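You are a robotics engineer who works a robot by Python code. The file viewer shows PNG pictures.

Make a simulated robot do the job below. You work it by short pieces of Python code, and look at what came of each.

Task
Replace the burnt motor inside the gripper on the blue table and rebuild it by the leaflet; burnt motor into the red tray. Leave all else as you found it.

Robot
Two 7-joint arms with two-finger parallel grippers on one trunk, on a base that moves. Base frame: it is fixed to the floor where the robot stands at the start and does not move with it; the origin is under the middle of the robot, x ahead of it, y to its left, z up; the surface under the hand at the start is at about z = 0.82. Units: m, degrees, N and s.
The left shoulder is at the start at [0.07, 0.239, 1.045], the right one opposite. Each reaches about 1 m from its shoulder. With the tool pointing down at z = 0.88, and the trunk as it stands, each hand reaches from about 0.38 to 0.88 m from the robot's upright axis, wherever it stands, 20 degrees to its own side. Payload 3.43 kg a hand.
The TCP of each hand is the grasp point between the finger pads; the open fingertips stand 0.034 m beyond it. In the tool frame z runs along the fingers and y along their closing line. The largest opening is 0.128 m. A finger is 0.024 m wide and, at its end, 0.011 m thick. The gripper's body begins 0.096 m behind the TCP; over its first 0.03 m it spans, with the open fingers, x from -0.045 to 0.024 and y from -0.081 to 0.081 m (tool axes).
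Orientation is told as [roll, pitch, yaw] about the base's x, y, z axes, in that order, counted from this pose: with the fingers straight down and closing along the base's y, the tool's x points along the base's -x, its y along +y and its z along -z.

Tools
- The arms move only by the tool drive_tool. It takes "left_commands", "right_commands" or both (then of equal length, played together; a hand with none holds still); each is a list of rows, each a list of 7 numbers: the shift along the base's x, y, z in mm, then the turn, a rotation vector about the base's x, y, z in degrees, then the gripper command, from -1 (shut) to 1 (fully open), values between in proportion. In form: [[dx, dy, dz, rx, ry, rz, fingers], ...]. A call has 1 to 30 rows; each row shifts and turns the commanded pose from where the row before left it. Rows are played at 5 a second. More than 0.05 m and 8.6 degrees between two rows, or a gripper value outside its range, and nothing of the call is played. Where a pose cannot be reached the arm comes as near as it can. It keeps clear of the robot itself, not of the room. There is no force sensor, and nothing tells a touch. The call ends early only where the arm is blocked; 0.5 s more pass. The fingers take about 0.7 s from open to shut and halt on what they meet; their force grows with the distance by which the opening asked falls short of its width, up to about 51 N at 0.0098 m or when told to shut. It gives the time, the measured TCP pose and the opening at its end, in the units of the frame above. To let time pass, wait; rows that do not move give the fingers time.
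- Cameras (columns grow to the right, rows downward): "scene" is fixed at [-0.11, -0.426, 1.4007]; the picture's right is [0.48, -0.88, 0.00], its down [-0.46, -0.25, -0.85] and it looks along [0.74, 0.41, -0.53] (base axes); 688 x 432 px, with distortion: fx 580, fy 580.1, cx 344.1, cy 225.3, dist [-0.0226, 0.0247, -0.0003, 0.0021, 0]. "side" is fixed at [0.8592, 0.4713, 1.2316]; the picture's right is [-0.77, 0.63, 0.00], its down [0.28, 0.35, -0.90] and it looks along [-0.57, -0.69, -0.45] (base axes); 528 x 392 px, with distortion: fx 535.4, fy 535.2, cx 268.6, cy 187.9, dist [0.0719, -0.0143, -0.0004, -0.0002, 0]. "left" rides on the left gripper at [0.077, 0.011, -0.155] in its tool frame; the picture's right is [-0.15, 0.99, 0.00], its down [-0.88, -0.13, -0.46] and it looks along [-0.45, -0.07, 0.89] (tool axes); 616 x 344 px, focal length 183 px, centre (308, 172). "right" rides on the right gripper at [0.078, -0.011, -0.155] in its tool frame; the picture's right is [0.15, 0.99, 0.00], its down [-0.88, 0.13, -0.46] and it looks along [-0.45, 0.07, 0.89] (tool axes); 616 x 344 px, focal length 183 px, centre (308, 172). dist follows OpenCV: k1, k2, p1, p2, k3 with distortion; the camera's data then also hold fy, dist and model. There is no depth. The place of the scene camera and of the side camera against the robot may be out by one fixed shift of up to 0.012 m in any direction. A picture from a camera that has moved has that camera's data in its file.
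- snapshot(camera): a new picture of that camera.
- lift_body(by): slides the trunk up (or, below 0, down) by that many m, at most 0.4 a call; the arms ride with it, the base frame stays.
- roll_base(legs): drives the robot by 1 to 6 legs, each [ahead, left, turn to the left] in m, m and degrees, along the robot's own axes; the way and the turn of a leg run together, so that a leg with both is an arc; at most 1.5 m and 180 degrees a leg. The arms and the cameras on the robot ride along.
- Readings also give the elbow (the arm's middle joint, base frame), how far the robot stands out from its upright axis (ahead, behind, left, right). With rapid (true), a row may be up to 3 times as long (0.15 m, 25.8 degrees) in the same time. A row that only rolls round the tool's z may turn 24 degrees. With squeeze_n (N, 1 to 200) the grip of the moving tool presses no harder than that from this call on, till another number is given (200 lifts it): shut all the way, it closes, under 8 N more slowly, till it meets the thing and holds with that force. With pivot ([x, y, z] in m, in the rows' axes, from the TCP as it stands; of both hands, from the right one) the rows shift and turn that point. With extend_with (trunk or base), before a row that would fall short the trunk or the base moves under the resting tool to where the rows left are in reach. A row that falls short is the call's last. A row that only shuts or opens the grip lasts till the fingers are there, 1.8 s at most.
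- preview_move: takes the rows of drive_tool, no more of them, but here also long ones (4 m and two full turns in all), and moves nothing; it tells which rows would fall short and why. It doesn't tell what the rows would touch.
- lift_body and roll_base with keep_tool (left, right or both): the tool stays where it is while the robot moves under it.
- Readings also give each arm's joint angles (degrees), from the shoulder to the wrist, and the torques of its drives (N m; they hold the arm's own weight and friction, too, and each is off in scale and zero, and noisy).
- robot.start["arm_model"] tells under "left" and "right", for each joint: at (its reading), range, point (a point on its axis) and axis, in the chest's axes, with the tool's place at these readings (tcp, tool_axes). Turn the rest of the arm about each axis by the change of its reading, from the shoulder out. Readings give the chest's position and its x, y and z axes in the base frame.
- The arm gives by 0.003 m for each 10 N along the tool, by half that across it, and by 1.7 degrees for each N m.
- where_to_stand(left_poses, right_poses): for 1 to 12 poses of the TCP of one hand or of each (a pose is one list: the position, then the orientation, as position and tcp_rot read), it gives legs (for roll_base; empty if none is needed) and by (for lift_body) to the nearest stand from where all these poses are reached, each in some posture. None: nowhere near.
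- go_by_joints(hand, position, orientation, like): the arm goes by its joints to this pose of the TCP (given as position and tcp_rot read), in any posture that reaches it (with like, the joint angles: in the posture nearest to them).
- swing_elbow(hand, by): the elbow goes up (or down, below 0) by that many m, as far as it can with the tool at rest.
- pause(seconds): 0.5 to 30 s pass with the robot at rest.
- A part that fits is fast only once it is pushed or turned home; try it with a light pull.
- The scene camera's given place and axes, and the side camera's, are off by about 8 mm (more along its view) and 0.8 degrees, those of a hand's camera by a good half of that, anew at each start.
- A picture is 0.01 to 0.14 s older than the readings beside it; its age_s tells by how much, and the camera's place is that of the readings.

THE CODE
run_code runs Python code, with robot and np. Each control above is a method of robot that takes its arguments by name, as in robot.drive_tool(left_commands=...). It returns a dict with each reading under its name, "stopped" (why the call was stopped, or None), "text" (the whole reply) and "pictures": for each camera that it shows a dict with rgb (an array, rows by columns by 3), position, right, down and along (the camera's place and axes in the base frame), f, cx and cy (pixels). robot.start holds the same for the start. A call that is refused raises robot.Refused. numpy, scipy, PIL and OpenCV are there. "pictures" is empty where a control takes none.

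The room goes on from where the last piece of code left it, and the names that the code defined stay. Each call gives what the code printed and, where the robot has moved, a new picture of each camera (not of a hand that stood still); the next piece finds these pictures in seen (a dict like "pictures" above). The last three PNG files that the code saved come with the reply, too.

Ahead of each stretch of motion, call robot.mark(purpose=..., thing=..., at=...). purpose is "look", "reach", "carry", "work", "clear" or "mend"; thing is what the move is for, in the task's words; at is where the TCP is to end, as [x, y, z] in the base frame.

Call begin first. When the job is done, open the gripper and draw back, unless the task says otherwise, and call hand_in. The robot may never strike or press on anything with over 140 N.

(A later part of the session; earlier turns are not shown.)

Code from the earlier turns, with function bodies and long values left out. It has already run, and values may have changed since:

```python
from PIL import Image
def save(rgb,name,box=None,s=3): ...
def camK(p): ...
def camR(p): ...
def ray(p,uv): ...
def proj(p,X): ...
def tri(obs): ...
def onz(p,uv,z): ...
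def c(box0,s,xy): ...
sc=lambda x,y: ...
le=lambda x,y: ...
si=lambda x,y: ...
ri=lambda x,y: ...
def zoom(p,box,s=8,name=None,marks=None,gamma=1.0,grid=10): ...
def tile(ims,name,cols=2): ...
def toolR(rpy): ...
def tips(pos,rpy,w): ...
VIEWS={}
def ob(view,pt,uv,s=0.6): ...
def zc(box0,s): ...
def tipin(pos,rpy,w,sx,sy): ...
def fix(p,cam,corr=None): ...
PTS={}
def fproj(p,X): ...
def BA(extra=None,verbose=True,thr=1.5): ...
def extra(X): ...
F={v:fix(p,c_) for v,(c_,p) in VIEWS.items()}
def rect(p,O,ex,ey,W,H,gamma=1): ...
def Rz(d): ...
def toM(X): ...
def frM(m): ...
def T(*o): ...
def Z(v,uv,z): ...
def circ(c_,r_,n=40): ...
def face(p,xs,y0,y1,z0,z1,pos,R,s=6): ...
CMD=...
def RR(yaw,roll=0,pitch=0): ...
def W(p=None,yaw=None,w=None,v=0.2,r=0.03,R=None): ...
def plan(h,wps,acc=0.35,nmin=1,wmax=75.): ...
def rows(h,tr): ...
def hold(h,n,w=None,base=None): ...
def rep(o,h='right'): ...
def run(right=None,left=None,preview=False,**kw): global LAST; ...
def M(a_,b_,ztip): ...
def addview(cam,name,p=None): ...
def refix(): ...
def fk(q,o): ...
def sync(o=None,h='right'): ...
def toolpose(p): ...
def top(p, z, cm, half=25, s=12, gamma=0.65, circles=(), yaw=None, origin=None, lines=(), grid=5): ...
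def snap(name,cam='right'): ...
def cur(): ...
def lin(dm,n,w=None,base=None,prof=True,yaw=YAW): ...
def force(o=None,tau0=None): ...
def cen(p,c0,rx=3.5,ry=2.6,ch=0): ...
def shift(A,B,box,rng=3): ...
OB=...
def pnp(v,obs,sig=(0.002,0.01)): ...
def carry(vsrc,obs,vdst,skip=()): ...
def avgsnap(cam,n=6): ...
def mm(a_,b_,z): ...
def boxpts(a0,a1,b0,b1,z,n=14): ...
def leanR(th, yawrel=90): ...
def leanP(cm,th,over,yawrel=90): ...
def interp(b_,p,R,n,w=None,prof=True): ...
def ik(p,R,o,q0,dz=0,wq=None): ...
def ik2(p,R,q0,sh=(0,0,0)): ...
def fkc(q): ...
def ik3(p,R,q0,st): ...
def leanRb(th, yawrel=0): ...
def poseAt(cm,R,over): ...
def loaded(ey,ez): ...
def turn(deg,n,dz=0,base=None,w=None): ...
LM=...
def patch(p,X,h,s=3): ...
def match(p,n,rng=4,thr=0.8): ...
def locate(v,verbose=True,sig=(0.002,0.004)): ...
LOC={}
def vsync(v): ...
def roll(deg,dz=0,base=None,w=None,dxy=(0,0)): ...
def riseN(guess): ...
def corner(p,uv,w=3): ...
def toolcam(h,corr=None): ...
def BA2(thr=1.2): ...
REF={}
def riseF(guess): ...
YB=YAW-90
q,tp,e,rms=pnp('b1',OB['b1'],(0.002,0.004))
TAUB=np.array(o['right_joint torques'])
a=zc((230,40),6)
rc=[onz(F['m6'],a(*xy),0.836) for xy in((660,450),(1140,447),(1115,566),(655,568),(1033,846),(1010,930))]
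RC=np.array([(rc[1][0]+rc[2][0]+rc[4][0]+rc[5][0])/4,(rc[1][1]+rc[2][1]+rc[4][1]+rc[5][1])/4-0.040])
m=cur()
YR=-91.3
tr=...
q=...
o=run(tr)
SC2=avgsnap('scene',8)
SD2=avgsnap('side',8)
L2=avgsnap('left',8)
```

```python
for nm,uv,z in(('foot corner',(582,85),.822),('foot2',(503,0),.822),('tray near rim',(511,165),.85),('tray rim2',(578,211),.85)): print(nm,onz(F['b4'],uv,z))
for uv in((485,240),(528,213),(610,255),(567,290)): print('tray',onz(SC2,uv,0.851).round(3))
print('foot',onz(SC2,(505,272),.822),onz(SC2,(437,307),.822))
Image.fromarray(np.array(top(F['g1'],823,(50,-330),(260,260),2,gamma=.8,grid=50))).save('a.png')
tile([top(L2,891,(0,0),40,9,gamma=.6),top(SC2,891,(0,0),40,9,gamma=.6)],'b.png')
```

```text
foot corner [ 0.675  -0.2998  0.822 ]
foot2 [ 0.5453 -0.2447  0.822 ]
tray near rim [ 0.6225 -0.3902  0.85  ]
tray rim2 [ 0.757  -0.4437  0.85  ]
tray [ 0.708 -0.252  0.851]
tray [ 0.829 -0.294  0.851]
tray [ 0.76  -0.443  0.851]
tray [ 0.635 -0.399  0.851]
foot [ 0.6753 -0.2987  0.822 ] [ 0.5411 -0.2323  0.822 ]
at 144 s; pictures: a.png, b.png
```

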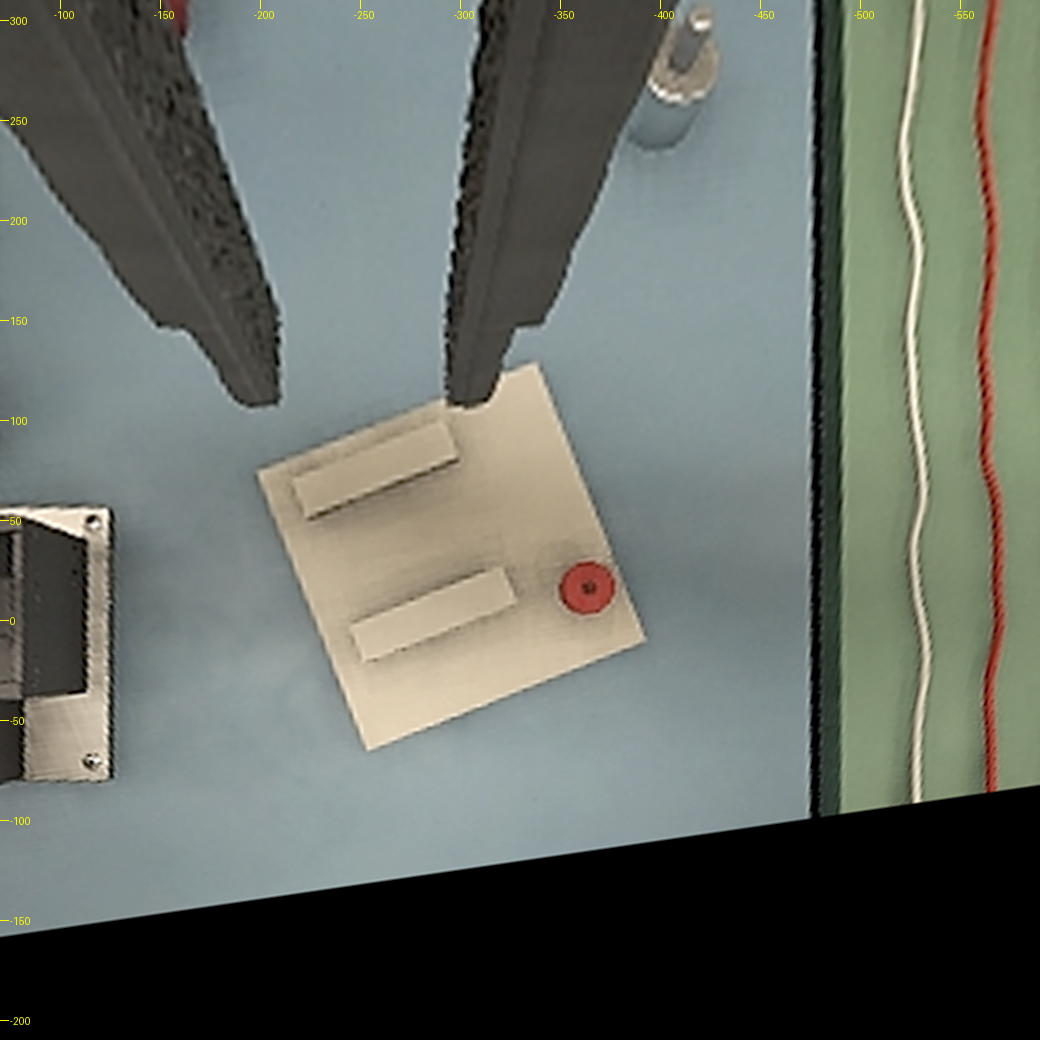

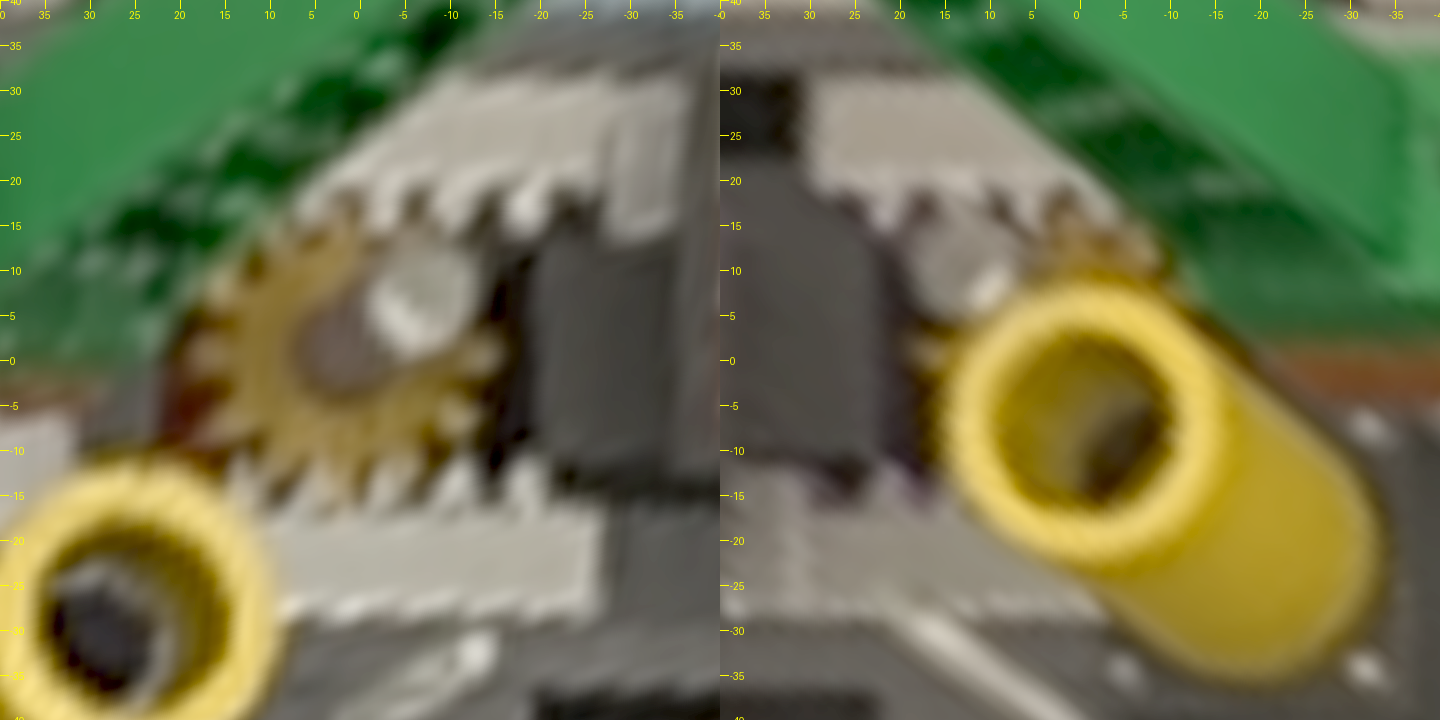

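```python
BP=np.array([0.527,-0.430])
robot.mark(purpose='carry',thing='purple bridge: to the free table beside the mat',at=[BP[0],BP[1],0.857])
tr=plan('right',[W([0.44,-0.414,0.905],r=0.04,v=0.18),W([BP[0],BP[1],0.902],r=0.025,v=0.18),W([BP[0],BP[1],0.866],yaw=YR,v=0.1)])
o=run(tr);snap('b5');TAUM=np.array(o['right_joint torques']);z5=(toolpose(VIEWS['b5'][1])[0][2]+o['right_position'][2])/2;print(toolpose(VIEWS['b5'][1])[0])
CMD['right']['p'][2]=z5
o=run(lin([0,0,(0.8555-z5)*1000],3));snap('b6');print(force(tau0=TAUM),toolpose(VIEWS['b6'][1])[0])
tile([zoom(F[v],(230,100,390,200),7,gamma=.8) for v in('b5','b6')],'a.png',1)
```

```text
t=146.4 stop=None pos=[ 0.528  -0.4279  0.8661] M=[ 181.3 -238.3  866.1] err=[1.  2.1 0.1] rot=[0.0, 0.0, -91.3] w=0.1036
   q=[109.5, 68.0, -105.4, 110.5, -82.4, 90.0, -47.4] tau=[19.37, -5.36, 10.42, -1.28, -0.06, -0.13, -0.18]
[ 0.5283 -0.4293  0.8659]
t=147.3 stop=None pos=[ 0.527  -0.4273  0.8554] M=[ 180.2 -238.1  855.4] err=[ 0.   2.7 -0.1] rot=[0.0, 0.0, -91.3] w=0.1036
   q=[109.8, 68.1, -107.4, 110.9, -83.0, 88.4, -47.3] tau=[19.93, -6.3, 10.11, -1.45, 0.12, -0.16, -0.24]
[-0.5  0.6  0.6] [ 0.5282 -0.4296  0.8556]
at 147 s; pictures: scene, right, side, a.png
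```

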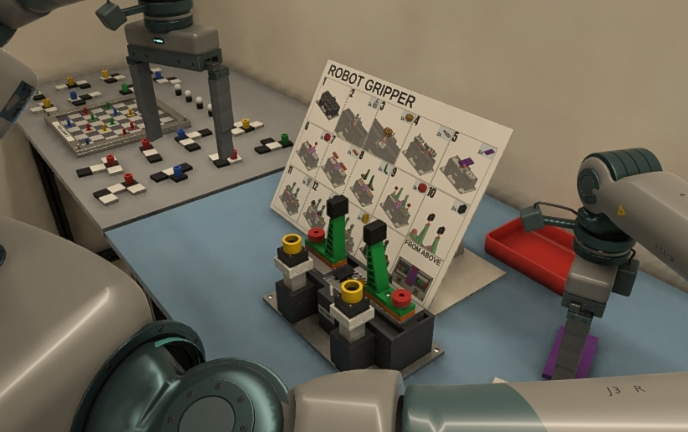

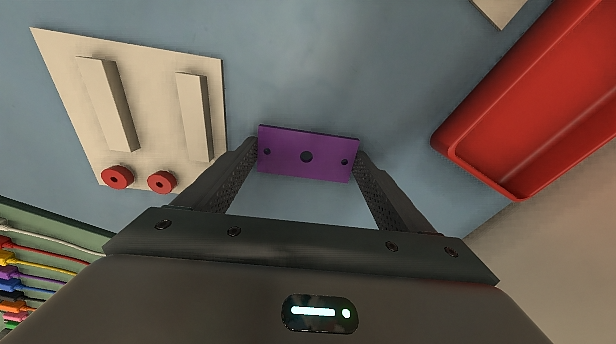

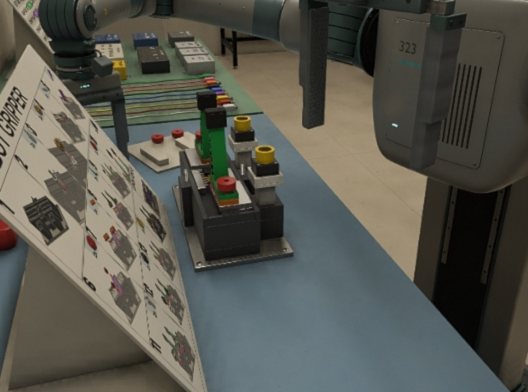

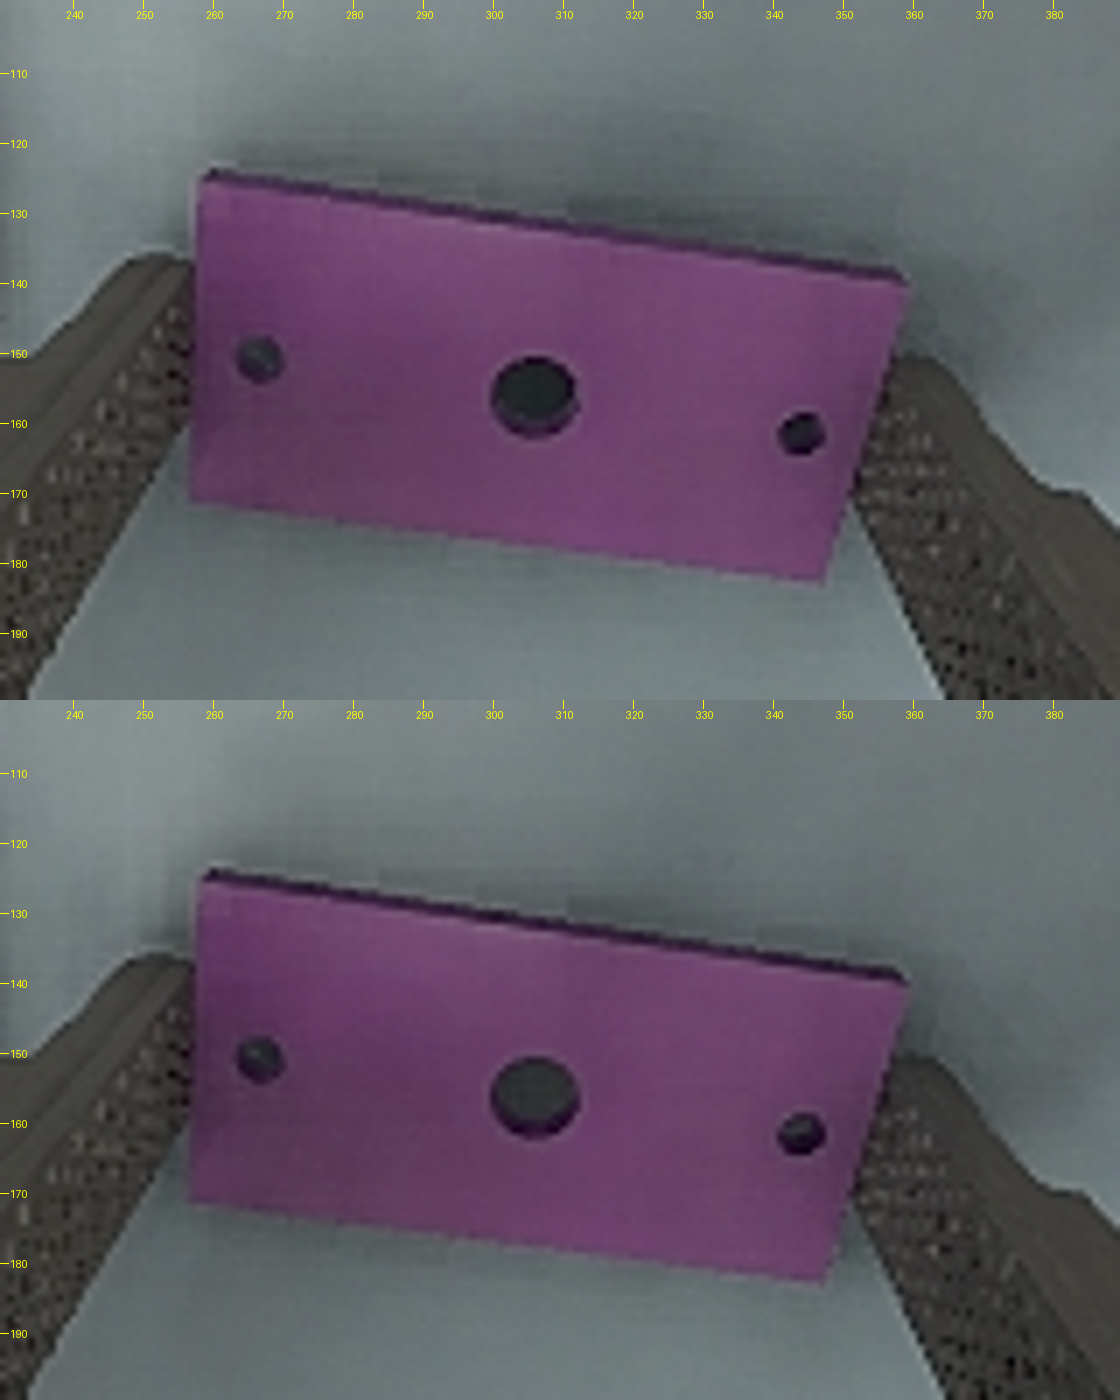

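```python
b=zc((435,135),4)
for v,xy in(('m1',(366,783-740)),('m2',(402,799-740))):
    X=PTS['plNR'];zs=np.arange(0.812,0.826,0.0002);e=np.linalg.norm(fproj(LOC[v][0],np.c_[0*zs+X[0],0*zs+X[1],zs])-np.array(b(*xy)),axis=1);print(zs[e.argmin()],e.min())
o=run(lin([0,0,-2.5],2));snap('b7');print(force(tau0=TAUM),toolpose(VIEWS['b7'][1])[0])
print([shift(F['b6'],F['b7'],bx) for bx in((210,50,232,70),(150,170,178,196),(425,130,450,155),(298,148,314,165))])
```

```text
0.8195999999999992 0.2881632177449532
0.8201999999999992 0.32214366298632513
t=147.8 stop=None pos=[ 0.5275 -0.4274  0.8553] M=[ 180.7 -238.   855.3] err=[0.5 2.6 2.3] rot=[-0.1, 0.0, -91.3] w=0.1036
   q=[109.7, 68.0, -107.4, 110.6, -82.9, 88.4, -47.5] tau=[17.41, -5.95, 9.33, -1.96, -0.33, -0.2, -0.27]
[ 1.3  0.1 -4.1] [ 0.5284 -0.4286  0.8566]
[array([-0.2,  0.2]), array([-0.2 ,  0.25]), array([0.42, 0.48]), array([-0.  ,  0.03])]
at 148 s; pictures: scene, side
```

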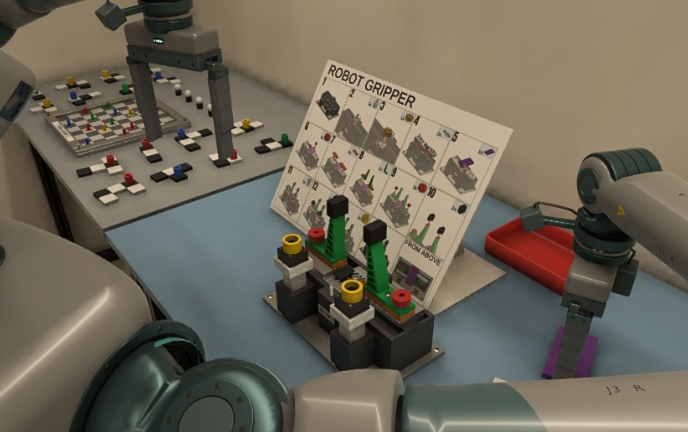

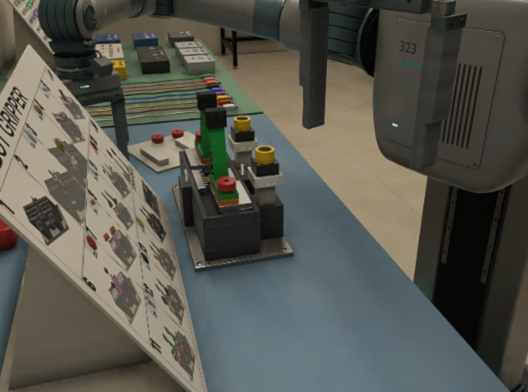

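```python
def T2(*obs):
    X,r_=tri([((LOC[v][0] if v in LOC else F[v]),uv) for v,uv in obs]);return (toM(X)*1000).round(1),r_
ab1=zc((200,20),6);af1=zc((150,20),8);ag3=zc((165,0),6);at4=zc((215,0),8);atn=zc((170,20),6);s12=lambda x,y:(170+x/12-.5,145+(y-840)/12-.5);c12=lambda x,y:(305+x/12-.5,245+y/12-.5)
F['SD2']=SD2;F['SC2']=SC2;F['L2']=L2
print('L carriage outer-near',T2(('b1',ab1(545,72)),('f1',af1(462,432)),('SD2',s12(980,1532))))
print('L foot outer-far top',T2(('b1',ab1(846,102)),('f1',af1(722,294)),('SD2',s12(590,1440))))
print('L foot outer-near top',T2(('b1',ab1(661,70)),('SD2',s12(822,1420))))
print('R carriage outer-far',T2(('n1_g3',ag3(1205,95)),('n1_t4',at4(232,135)),('SD2',s12(174,890))))
print('R carriage inner-far',T2(('n1_g3',ag3(783,428)),('SD2',s12(252,1095))))
print('R foot outer-near top',T2(('n1_t4',at4(645,200)),('n1_turn',atn(228,407))))
print('R foot outer-far top',T2(('n1_t4',at4(366,135)),('n1_g3',ag3(1300,203))))
print('R rack tail far/near',T2(('SD2',s12(333,1363)),('SC2',c12(648,250))),T2(('SD2',s12(432,1352)),('SC2',c12(575,290))))
print('housing top corners',T2(('n1_g3',ag3(1440,495)),('n1_t4',at4(903,175)),('n1_turn',atn(337,232))),T2(('f1',af1(912,133)),('b1',ab1(990,68))))
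print('studs',T2(('SD2',s12(866,1070)),('L2',(110+468/12-.5,100+287/12-.5))),T2(('SD2',s12(866,1195)),('SC2',c12(322,603))))
tile([top(LOC['b1'][0],915.5,(0,65),(45,50),7,gamma=.6),top(LOC['b1'][0],901,(0,65),(45,50),7,gamma=.6),top(LOC['n1_t4'][0],915.5,(0,-65),(45,50),7,gamma=.6),top(LOC['n1_t4'][0],901,(0,-65),(45,50),7,gamma=.6)],'a.png')
```

```text
L carriage outer-near (array([-29.1, 106.2, 899.3]), [[0.1, 0.1], [-0.0, 0.0], [0.1, -0.0]])
L foot outer-far top (array([ 13.9, 106.2, 916.8]), [[0.3, 0.0], [-0.6, 0.3], [-0.3, 0.2]])
L foot outer-near top (array([-11.9, 106.1, 915.6]), [[0.1, 0.0], [0.0, -0.0]])
R carriage outer-far (array([  30.3, -104.8,  899.7]), [[-0.3, -0.2], [0.1, -0.2], [0.1, -0.0]])
R carriage inner-far (array([ 30. , -35.1, 899.1]), [[-0.1, -0.1], [0.1, -0.0]])
R foot outer-near top (array([ -12.4, -105.2,  913.3]), [[-0.0, 0.1], [-0.1, -0.1]])
R foot outer-far top (array([  12.9, -104.2,  917.9]), [[-0.0, -0.1], [-0.0, 0.1]])
R rack tail far/near (array([ 30.5,  29.4, 891.9]), [[0.1, 0.1], [0.1, -0.1]]) (array([ 18.7,  29. , 891.5]), [[0.1, 0.0], [0.1, -0.0]])
housing top corners (array([ -36.8, -116.7,  892. ]), [[-0.5, 0.6], [-0.2, -0.5], [-0.3, -0.3]]) (array([ 37.8, 118.2, 891.1]), [[0.0, 0.0], [0.0, -0.0]])
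studs (array([-40.9,   1.3, 909.1]), [[-0.2, -0.2], [0.2, -0.2]]) (array([-41. ,   0.7, 891.4]), [[0.1, 0.0], [0.1, -0.1]])
at 148 s; pictures: a.png
```

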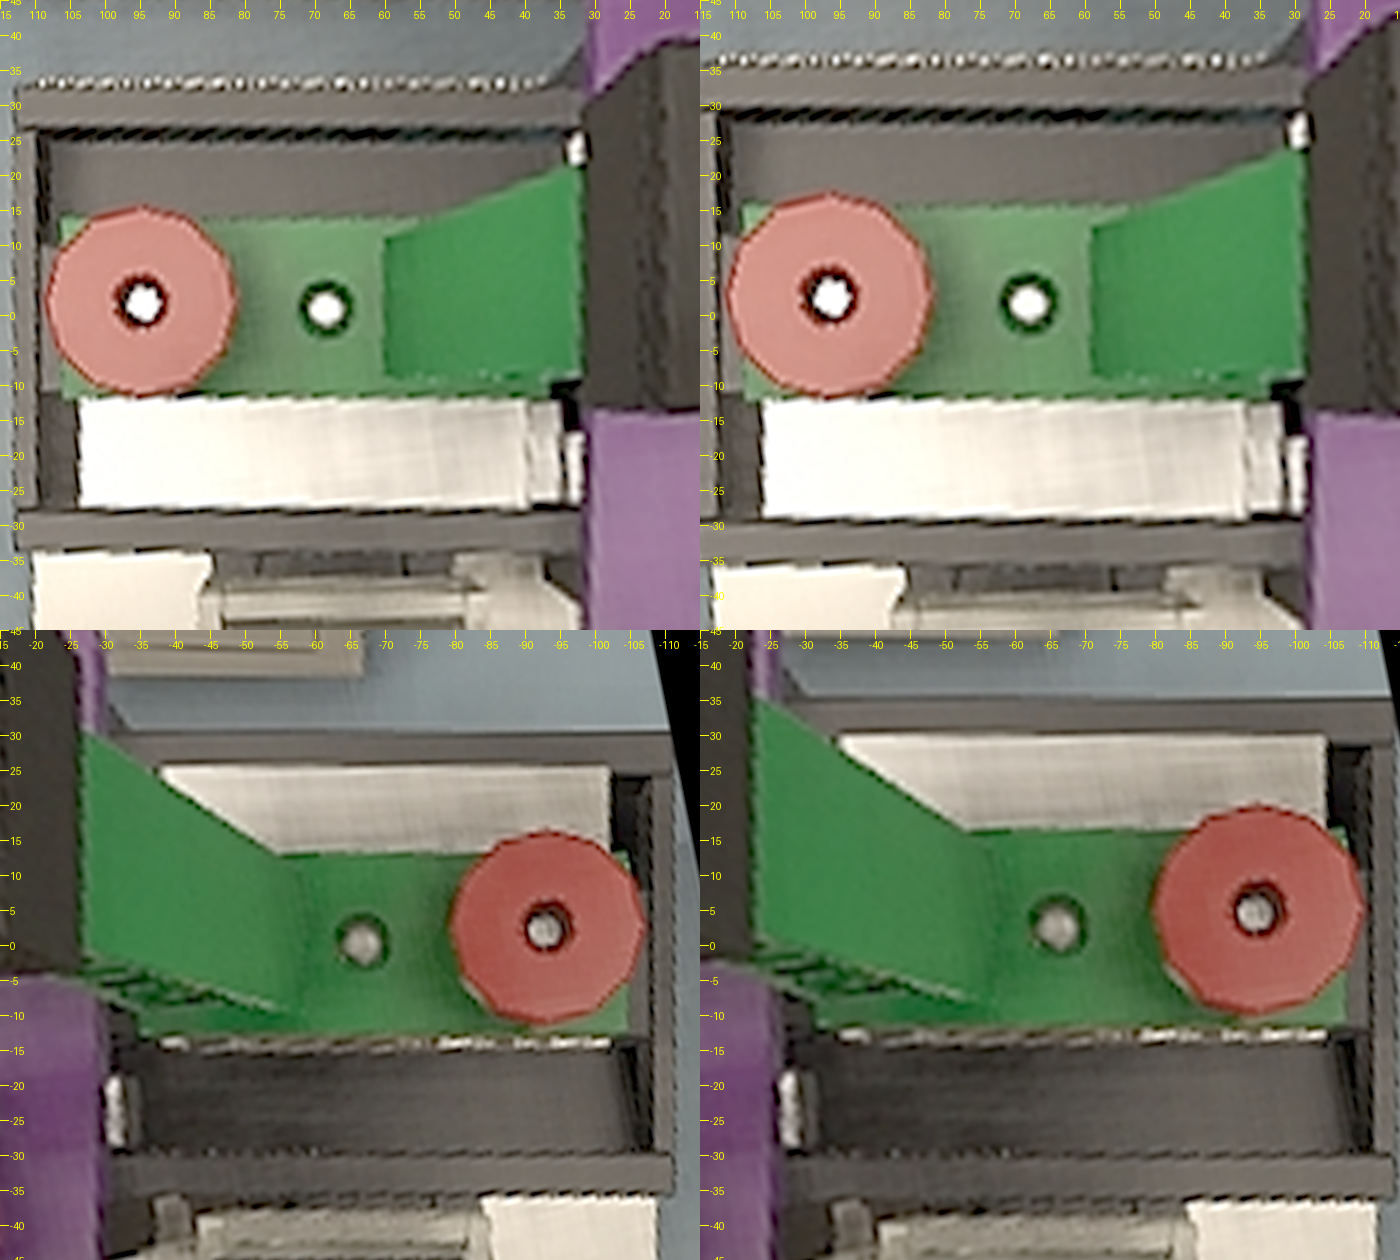

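```python
robot.mark(purpose='clear',thing='purple bridge: let go on the table',at=[BP[0],BP[1],0.90])
tr=lin([0,0,1.5],1,w=0.116);o=run(tr);snap('b8')
CMD['right']['p']=np.array([*CMD['right']['p'][:2],0.8560])
JR=(0.6,-63.3);JL=(0.6,64.7)
robot.mark(purpose='reach',thing='right jaw (rack with its finger)',at=M(*JR,902.7).tolist())
tr=plan('right',[W([BP[0],BP[1],0.89],yaw=YR,w=0.116,r=0.0,v=0.2),W([BP[0]-0.01,BP[1]+0.015,0.99],r=0.06,v=0.24,w=0.10),W(M(10,-140,1030),r=0.04,v=0.22,w=0.05),W(M(JR[0],JR[1]-4,1028),yaw=YB,w=0.038,r=0.03,v=0.2),W(M(*JR,930),yaw=YB,v=0.14)])
print(len(tr),run(tr,preview=True))
for q in tr: print((toM(q['p'])*1000-[0,0,34]).round(0),q['R'].as_euler('xyz',degrees=True).round(1)[2],round(q['w'],3))
o=run(tr);snap('j1');locate('j1')
zoom(F['j1'],(200,10,430,230),6,'a.png',gamma=.7,marks=fproj(LOC['j1'][0] if 'j1' in LOC else F['j1'],np.array(list(PTS.values()))))
```

```text
t=148.6 stop=None pos=[ 0.5275 -0.429   0.8538] M=[ 181.3 -239.5  853.8] err=[ 0.5  1.  -0.7] rot=[-0.2, 0.1, -91.2] w=0.1157
   q=[109.6, 68.1, -107.3, 110.6, -82.9, 88.4, -47.5] tau=[19.7, -5.97, 10.35, -1.61, 0.13, 0.05, -0.27]
16 every row is in reach
[ 181. -241.  829.] -91.3 0.116
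[ 181. -241.  848.] -91.3 0.116
[ 178. -238.  880.] -92.8 0.112
[ 170. -233.  923.] -95.4 0.105
[ 152. -222.  956.] -98.1 0.097
[ 122. -205.  977.] -100.6 0.086
[  88. -186.  993.] -103.1 0.075
[  54. -166. 1009.] -105.6 0.064
[  23. -144. 1024.] -108.2 0.053
[   7. -113. 1029.] -110.5 0.046
[   2.  -80. 1025.] -112.7 0.04
[   1.  -68. 1009.] -113.3 0.038
[  1. -65. 983.] -113.3 0.038
[  1. -64. 956.] -113.3 0.038
[  1. -64. 937.] -113.3 0.038
[  1. -63. 930.] -113.3 0.038
t=152.8 stop=None pos=[ 0.429  -0.1948  0.9615] M=[ -1.8 -63.4 961.5] err=[-2.2  0.9 -2.5] rot=[0.1, 0.0, -113.3] w=0.0387
   q=[122.9, 45.3, -102.2, 130.3, -65.3, 84.6, 14.4] tau=[20.23, -3.93, 8.38, -3.85, -0.02, 0.04, -0.26]
few ['yelR', 'cR4']
at 153 s; pictures: scene, right, side, a.png
```

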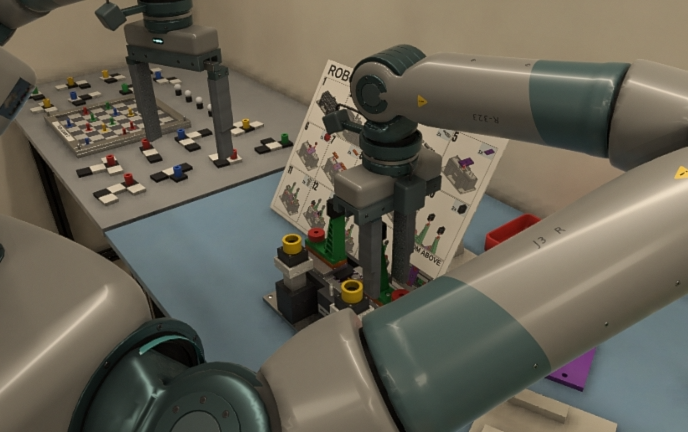

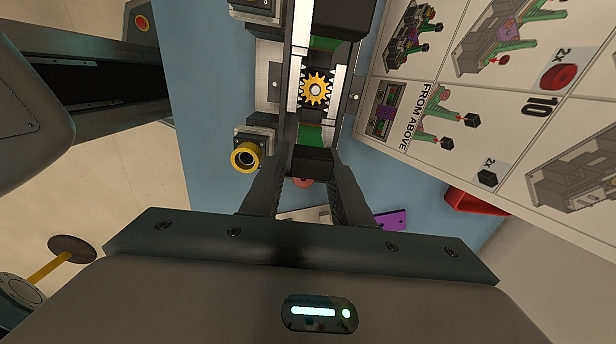

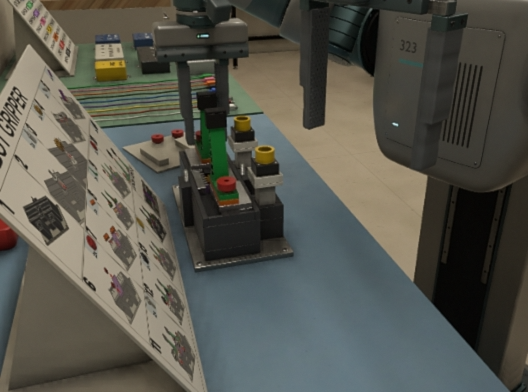

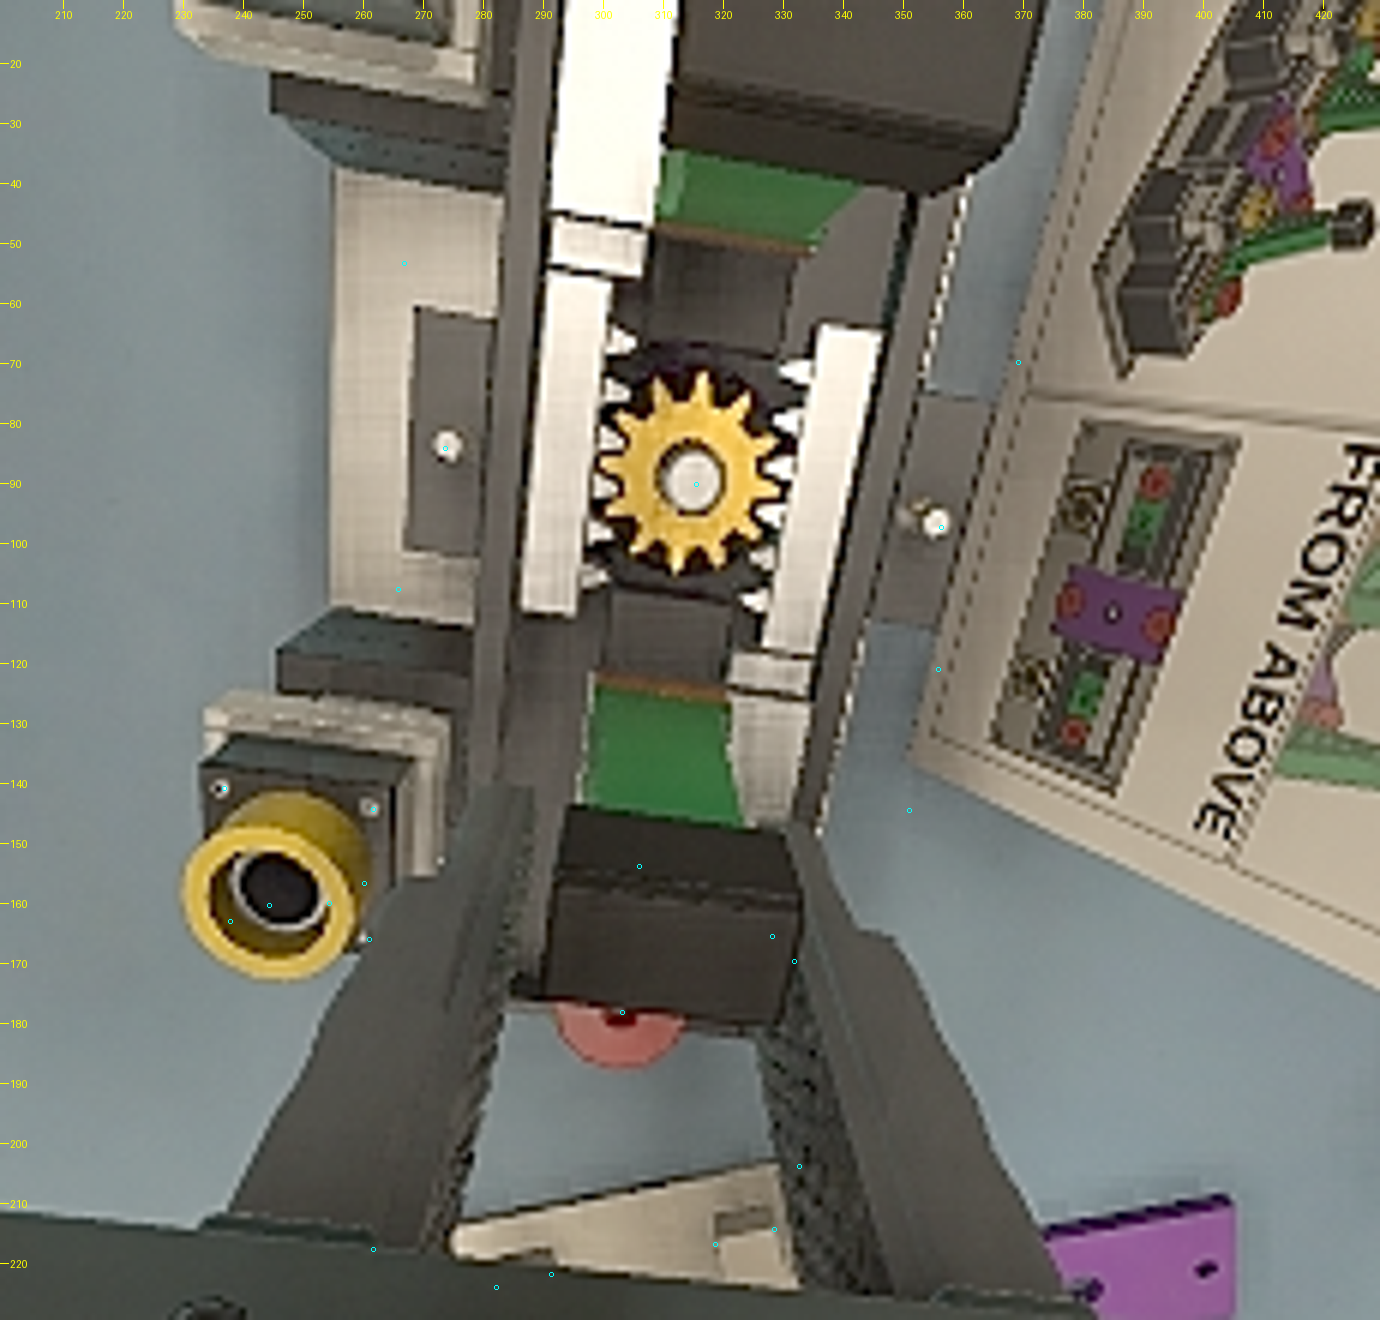

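```python
PTS['studN']=mm(-41.3,0.8,909.3);PTS['studF']=mm(42.5,0.6,909.3)
a=zc((200,10),6)
OB['j1']={n:a(*xy) for n,xy in dict(studN=(447,445),studF=(936,523),shaft=(692,481),cR3=(220,789),cR4=(369,806),cR2=(362,938),yelR=(268,904),nutR=(622,1017)).items()}
q,tp,e,rms=pnp('j1',OB['j1'],(0.002,0.003));LOC['j1']=(q,tp,e);REF['j1']=q;print((toM(tp)*1000-[0,0,34]).round(1),e,rms,cur())
LM.update({'studN':4.5,'studF':4.5})
J1=avgsnap('right',6);J1q=dict(q);J1q['rgb']=J1['rgb']
top(J1q,891.5,(0.6,0.7),48,14,gamma=.8,circles=[(0.6,0.7,17.5)]).save('a.png')
for n,xy in dict(pN1=(415,307),pN2=(404,549),pF1=(990,400)).items(): print(n,(toM(onz(q,a(*xy),0.8915))*1000).round(1))
```

```text
[ -0.4 -62.4 927.2] [   0.1358   -0.0875 -113.1482] 0.32914899698585875 [  0.6 -63.3 930. ]
pN1 [-50.7  20.4 891.5]
pN2 [-51.  -19.2 891.5]
pF1 [ 51.7  20.8 891.5]
at 153 s; pictures: a.png
```

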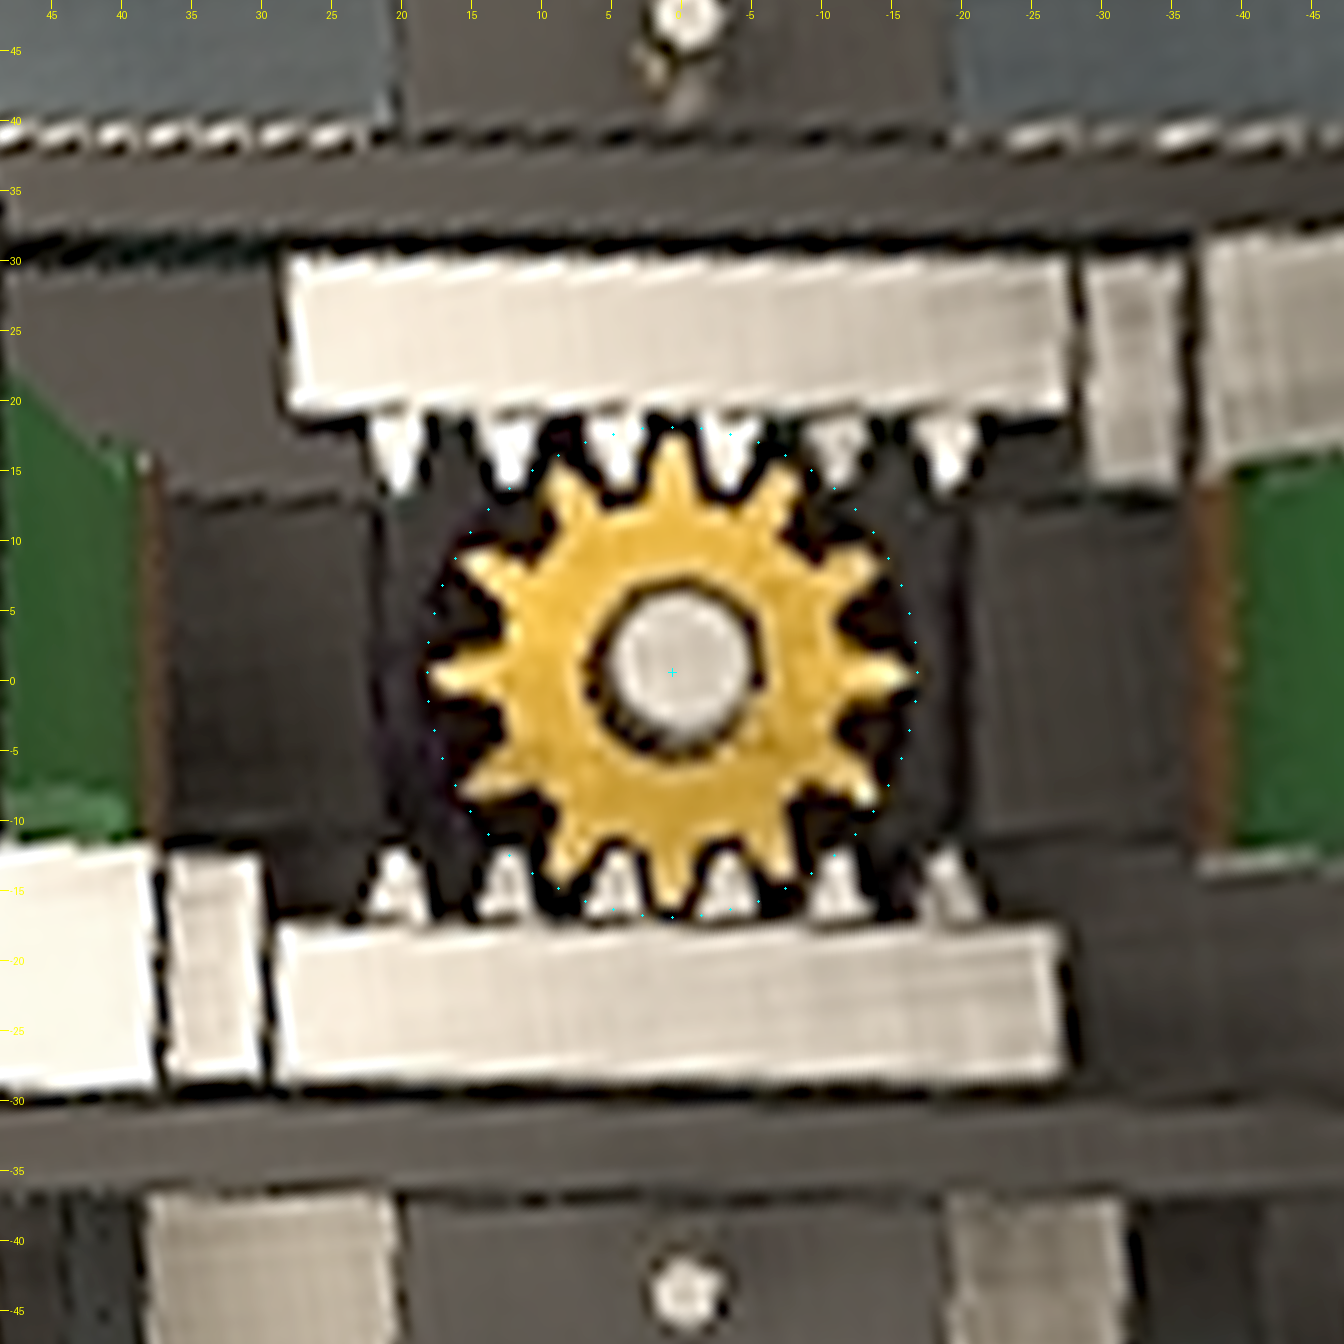

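```python
vsync('j1')
tr=interp(CMD['right'],M(*JR,902.6),RR(YB-0.2),4);tr+=hold('right',1,base=tr[-1]);tr+=hold('right',1,w=0.0,base=tr[-1])
o=run(tr);F['j2']=None;p=snap('j2');F['j2']['rgb']=avgsnap('right',5)['rgb'];locate('j2');TAUJ=np.array(o['right_joint torques'])
robot.mark(purpose='carry',thing='right jaw: to the near rail on the mat',at=[0.3425,-0.40,0.88])
if not o['stopped'] and 0.022<o['right_gripper_width']<0.028:
    o=run(lin([0,0,7],3));snap('j3');locate('j3');print(force(tau0=TAUJ))
    tile([zoom(F[v],(260,40,380,215),6,gamma=.7) for v in('j2','j3')],'a.png',2)
    zoom(avgsnap('scene'),(300,200,440,335),8,'b.png',gamma=.6)
```

```text
t=154.6 stop=None pos=[ 0.4321 -0.1943  0.937 ] M=[  0.9 -61.7 937. ] err=[0.9 1.4 0.4] rot=[-0.2, 0.1, -113.2] w=0.0255
   q=[120.4, 45.5, -103.2, 131.4, -68.4, 83.0, 15.3] tau=[20.57, -3.41, 8.69, -4.11, -0.46, 0.16, -0.28]
j2 tips [  1.1 -62.2 904. ] rpy [  -0.09    0.   -113.11] rms 0.39 6 | minus cmd [0.5 1.1 1.4]
t=155.6 stop=None pos=[ 0.4314 -0.1947  0.9427] M=[  0.4 -62.3 942.7] err=[ 0.2  1.  -0.9] rot=[-0.3, 0.0, -113.1] w=0.0255
   q=[120.8, 45.6, -102.8, 130.9, -67.4, 83.7, 14.8] tau=[22.24, -4.41, 9.58, -4.73, -0.7, 0.13, -0.26]
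j3 tips [  1.  -63.2 909. ] rpy [  -0.27    0.02 -113.17] rms 0.25 5 | minus cmd [ 0.4  0.1 -0.6]
[0.8 0.6 3.6]
at 156 s; pictures: scene, right, side, a.png, b.png
```

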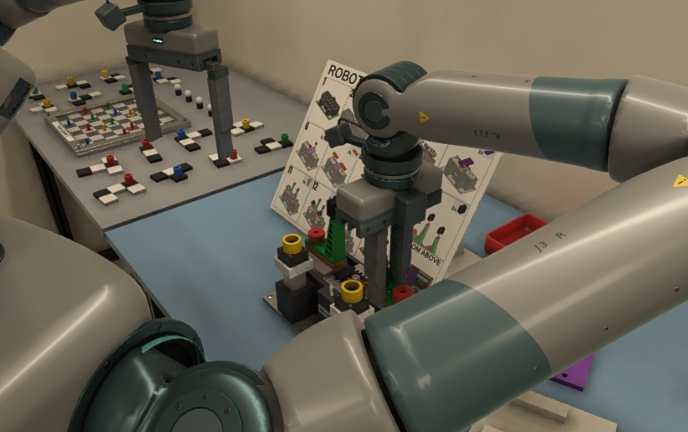

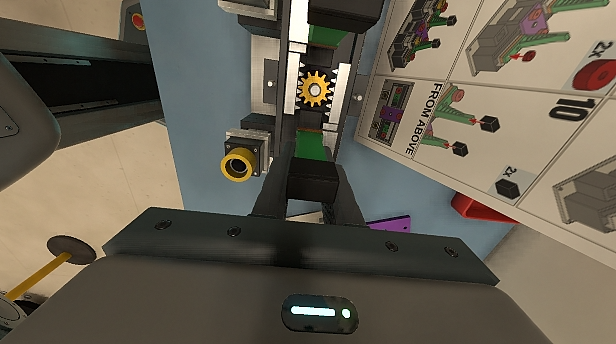

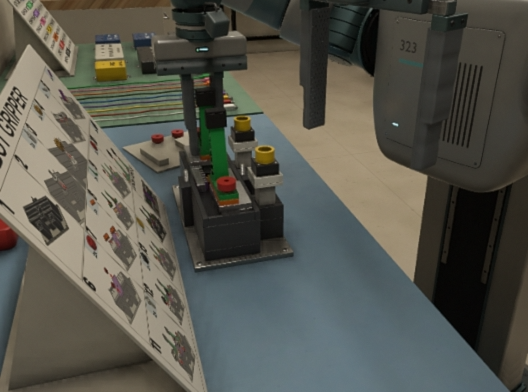

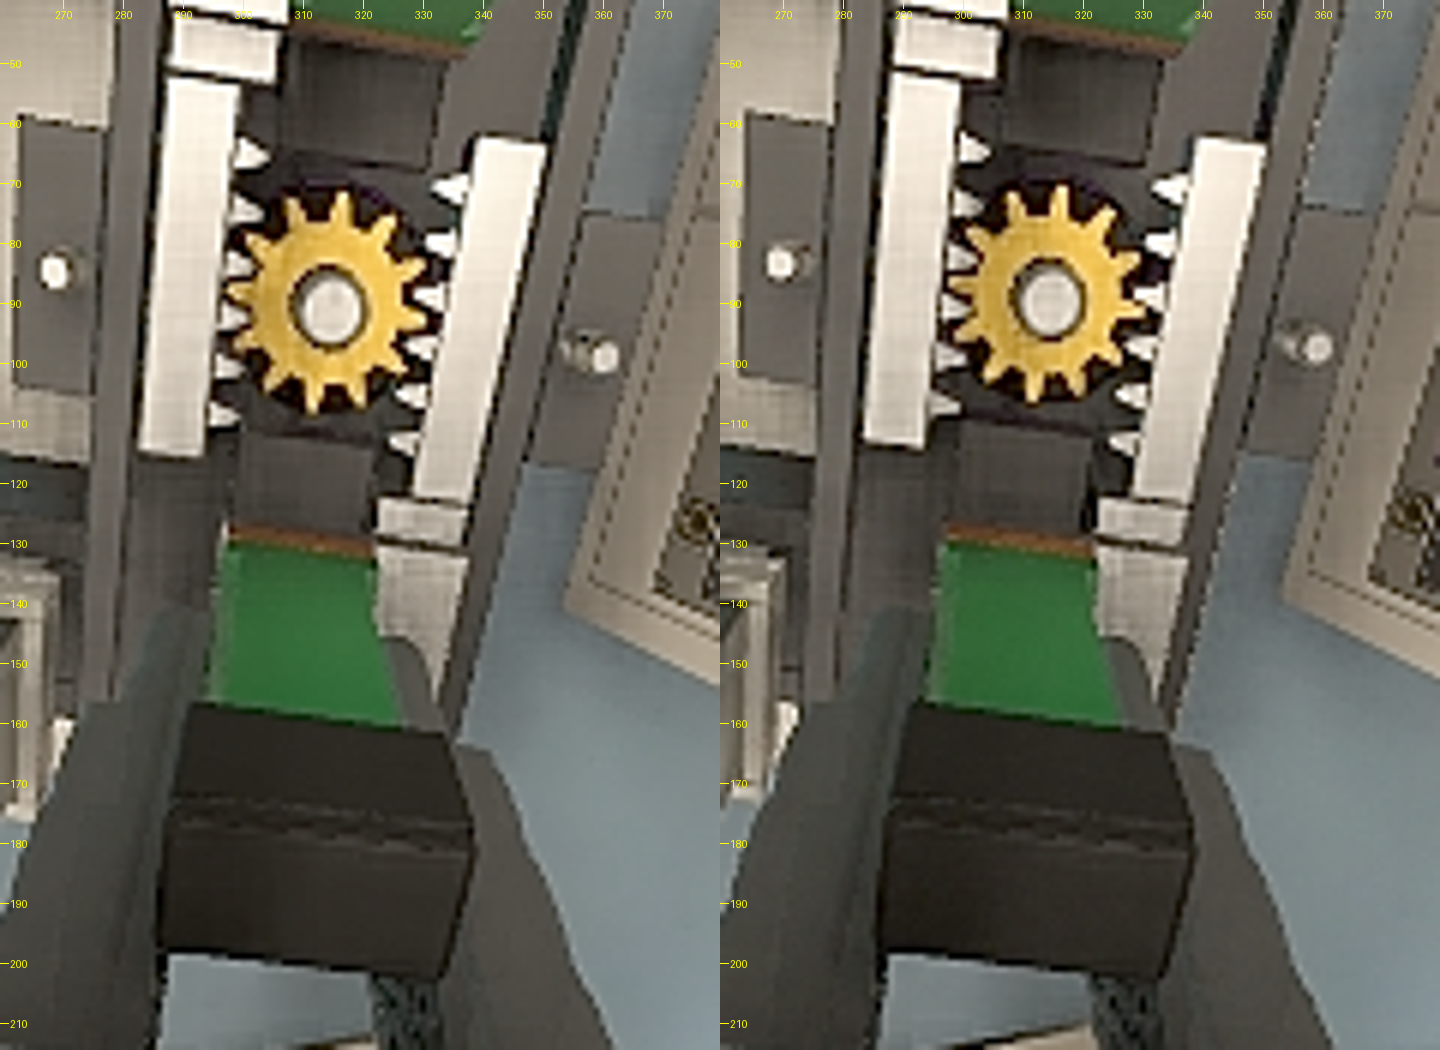

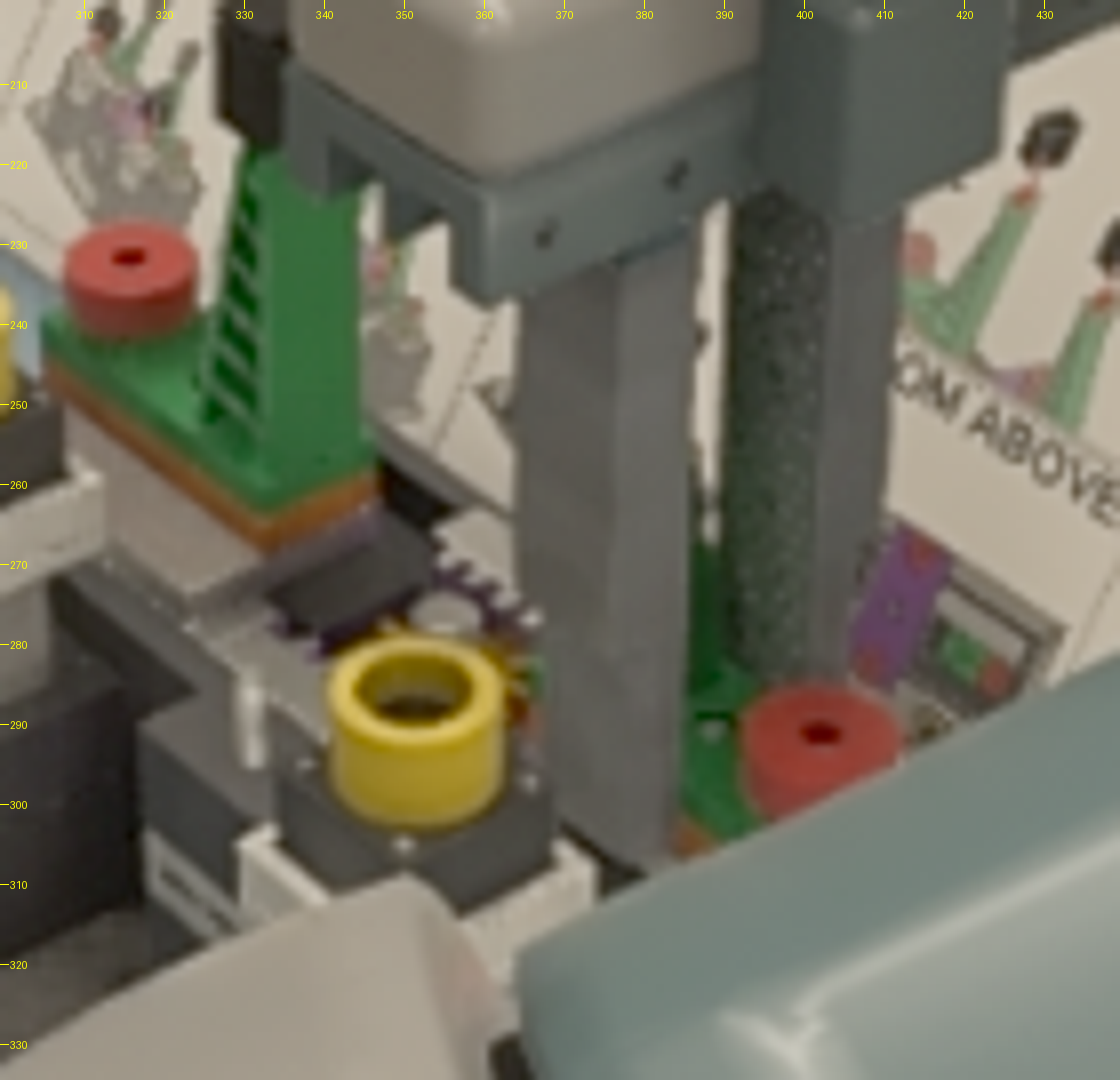

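```python
import inspect
for c_ in ['scene','side','right']:
    p=robot.snapshot(camera=c_)['pictures'][c_]
    Image.fromarray(p['rgb']).resize((p['rgb'].shape[1]*2,p['rgb'].shape[0]*2),Image.BICUBIC).save(c_+'_now.png')
```

```text
at 156 s; pictures: scene_now.png, side_now.png, right_now.png
```

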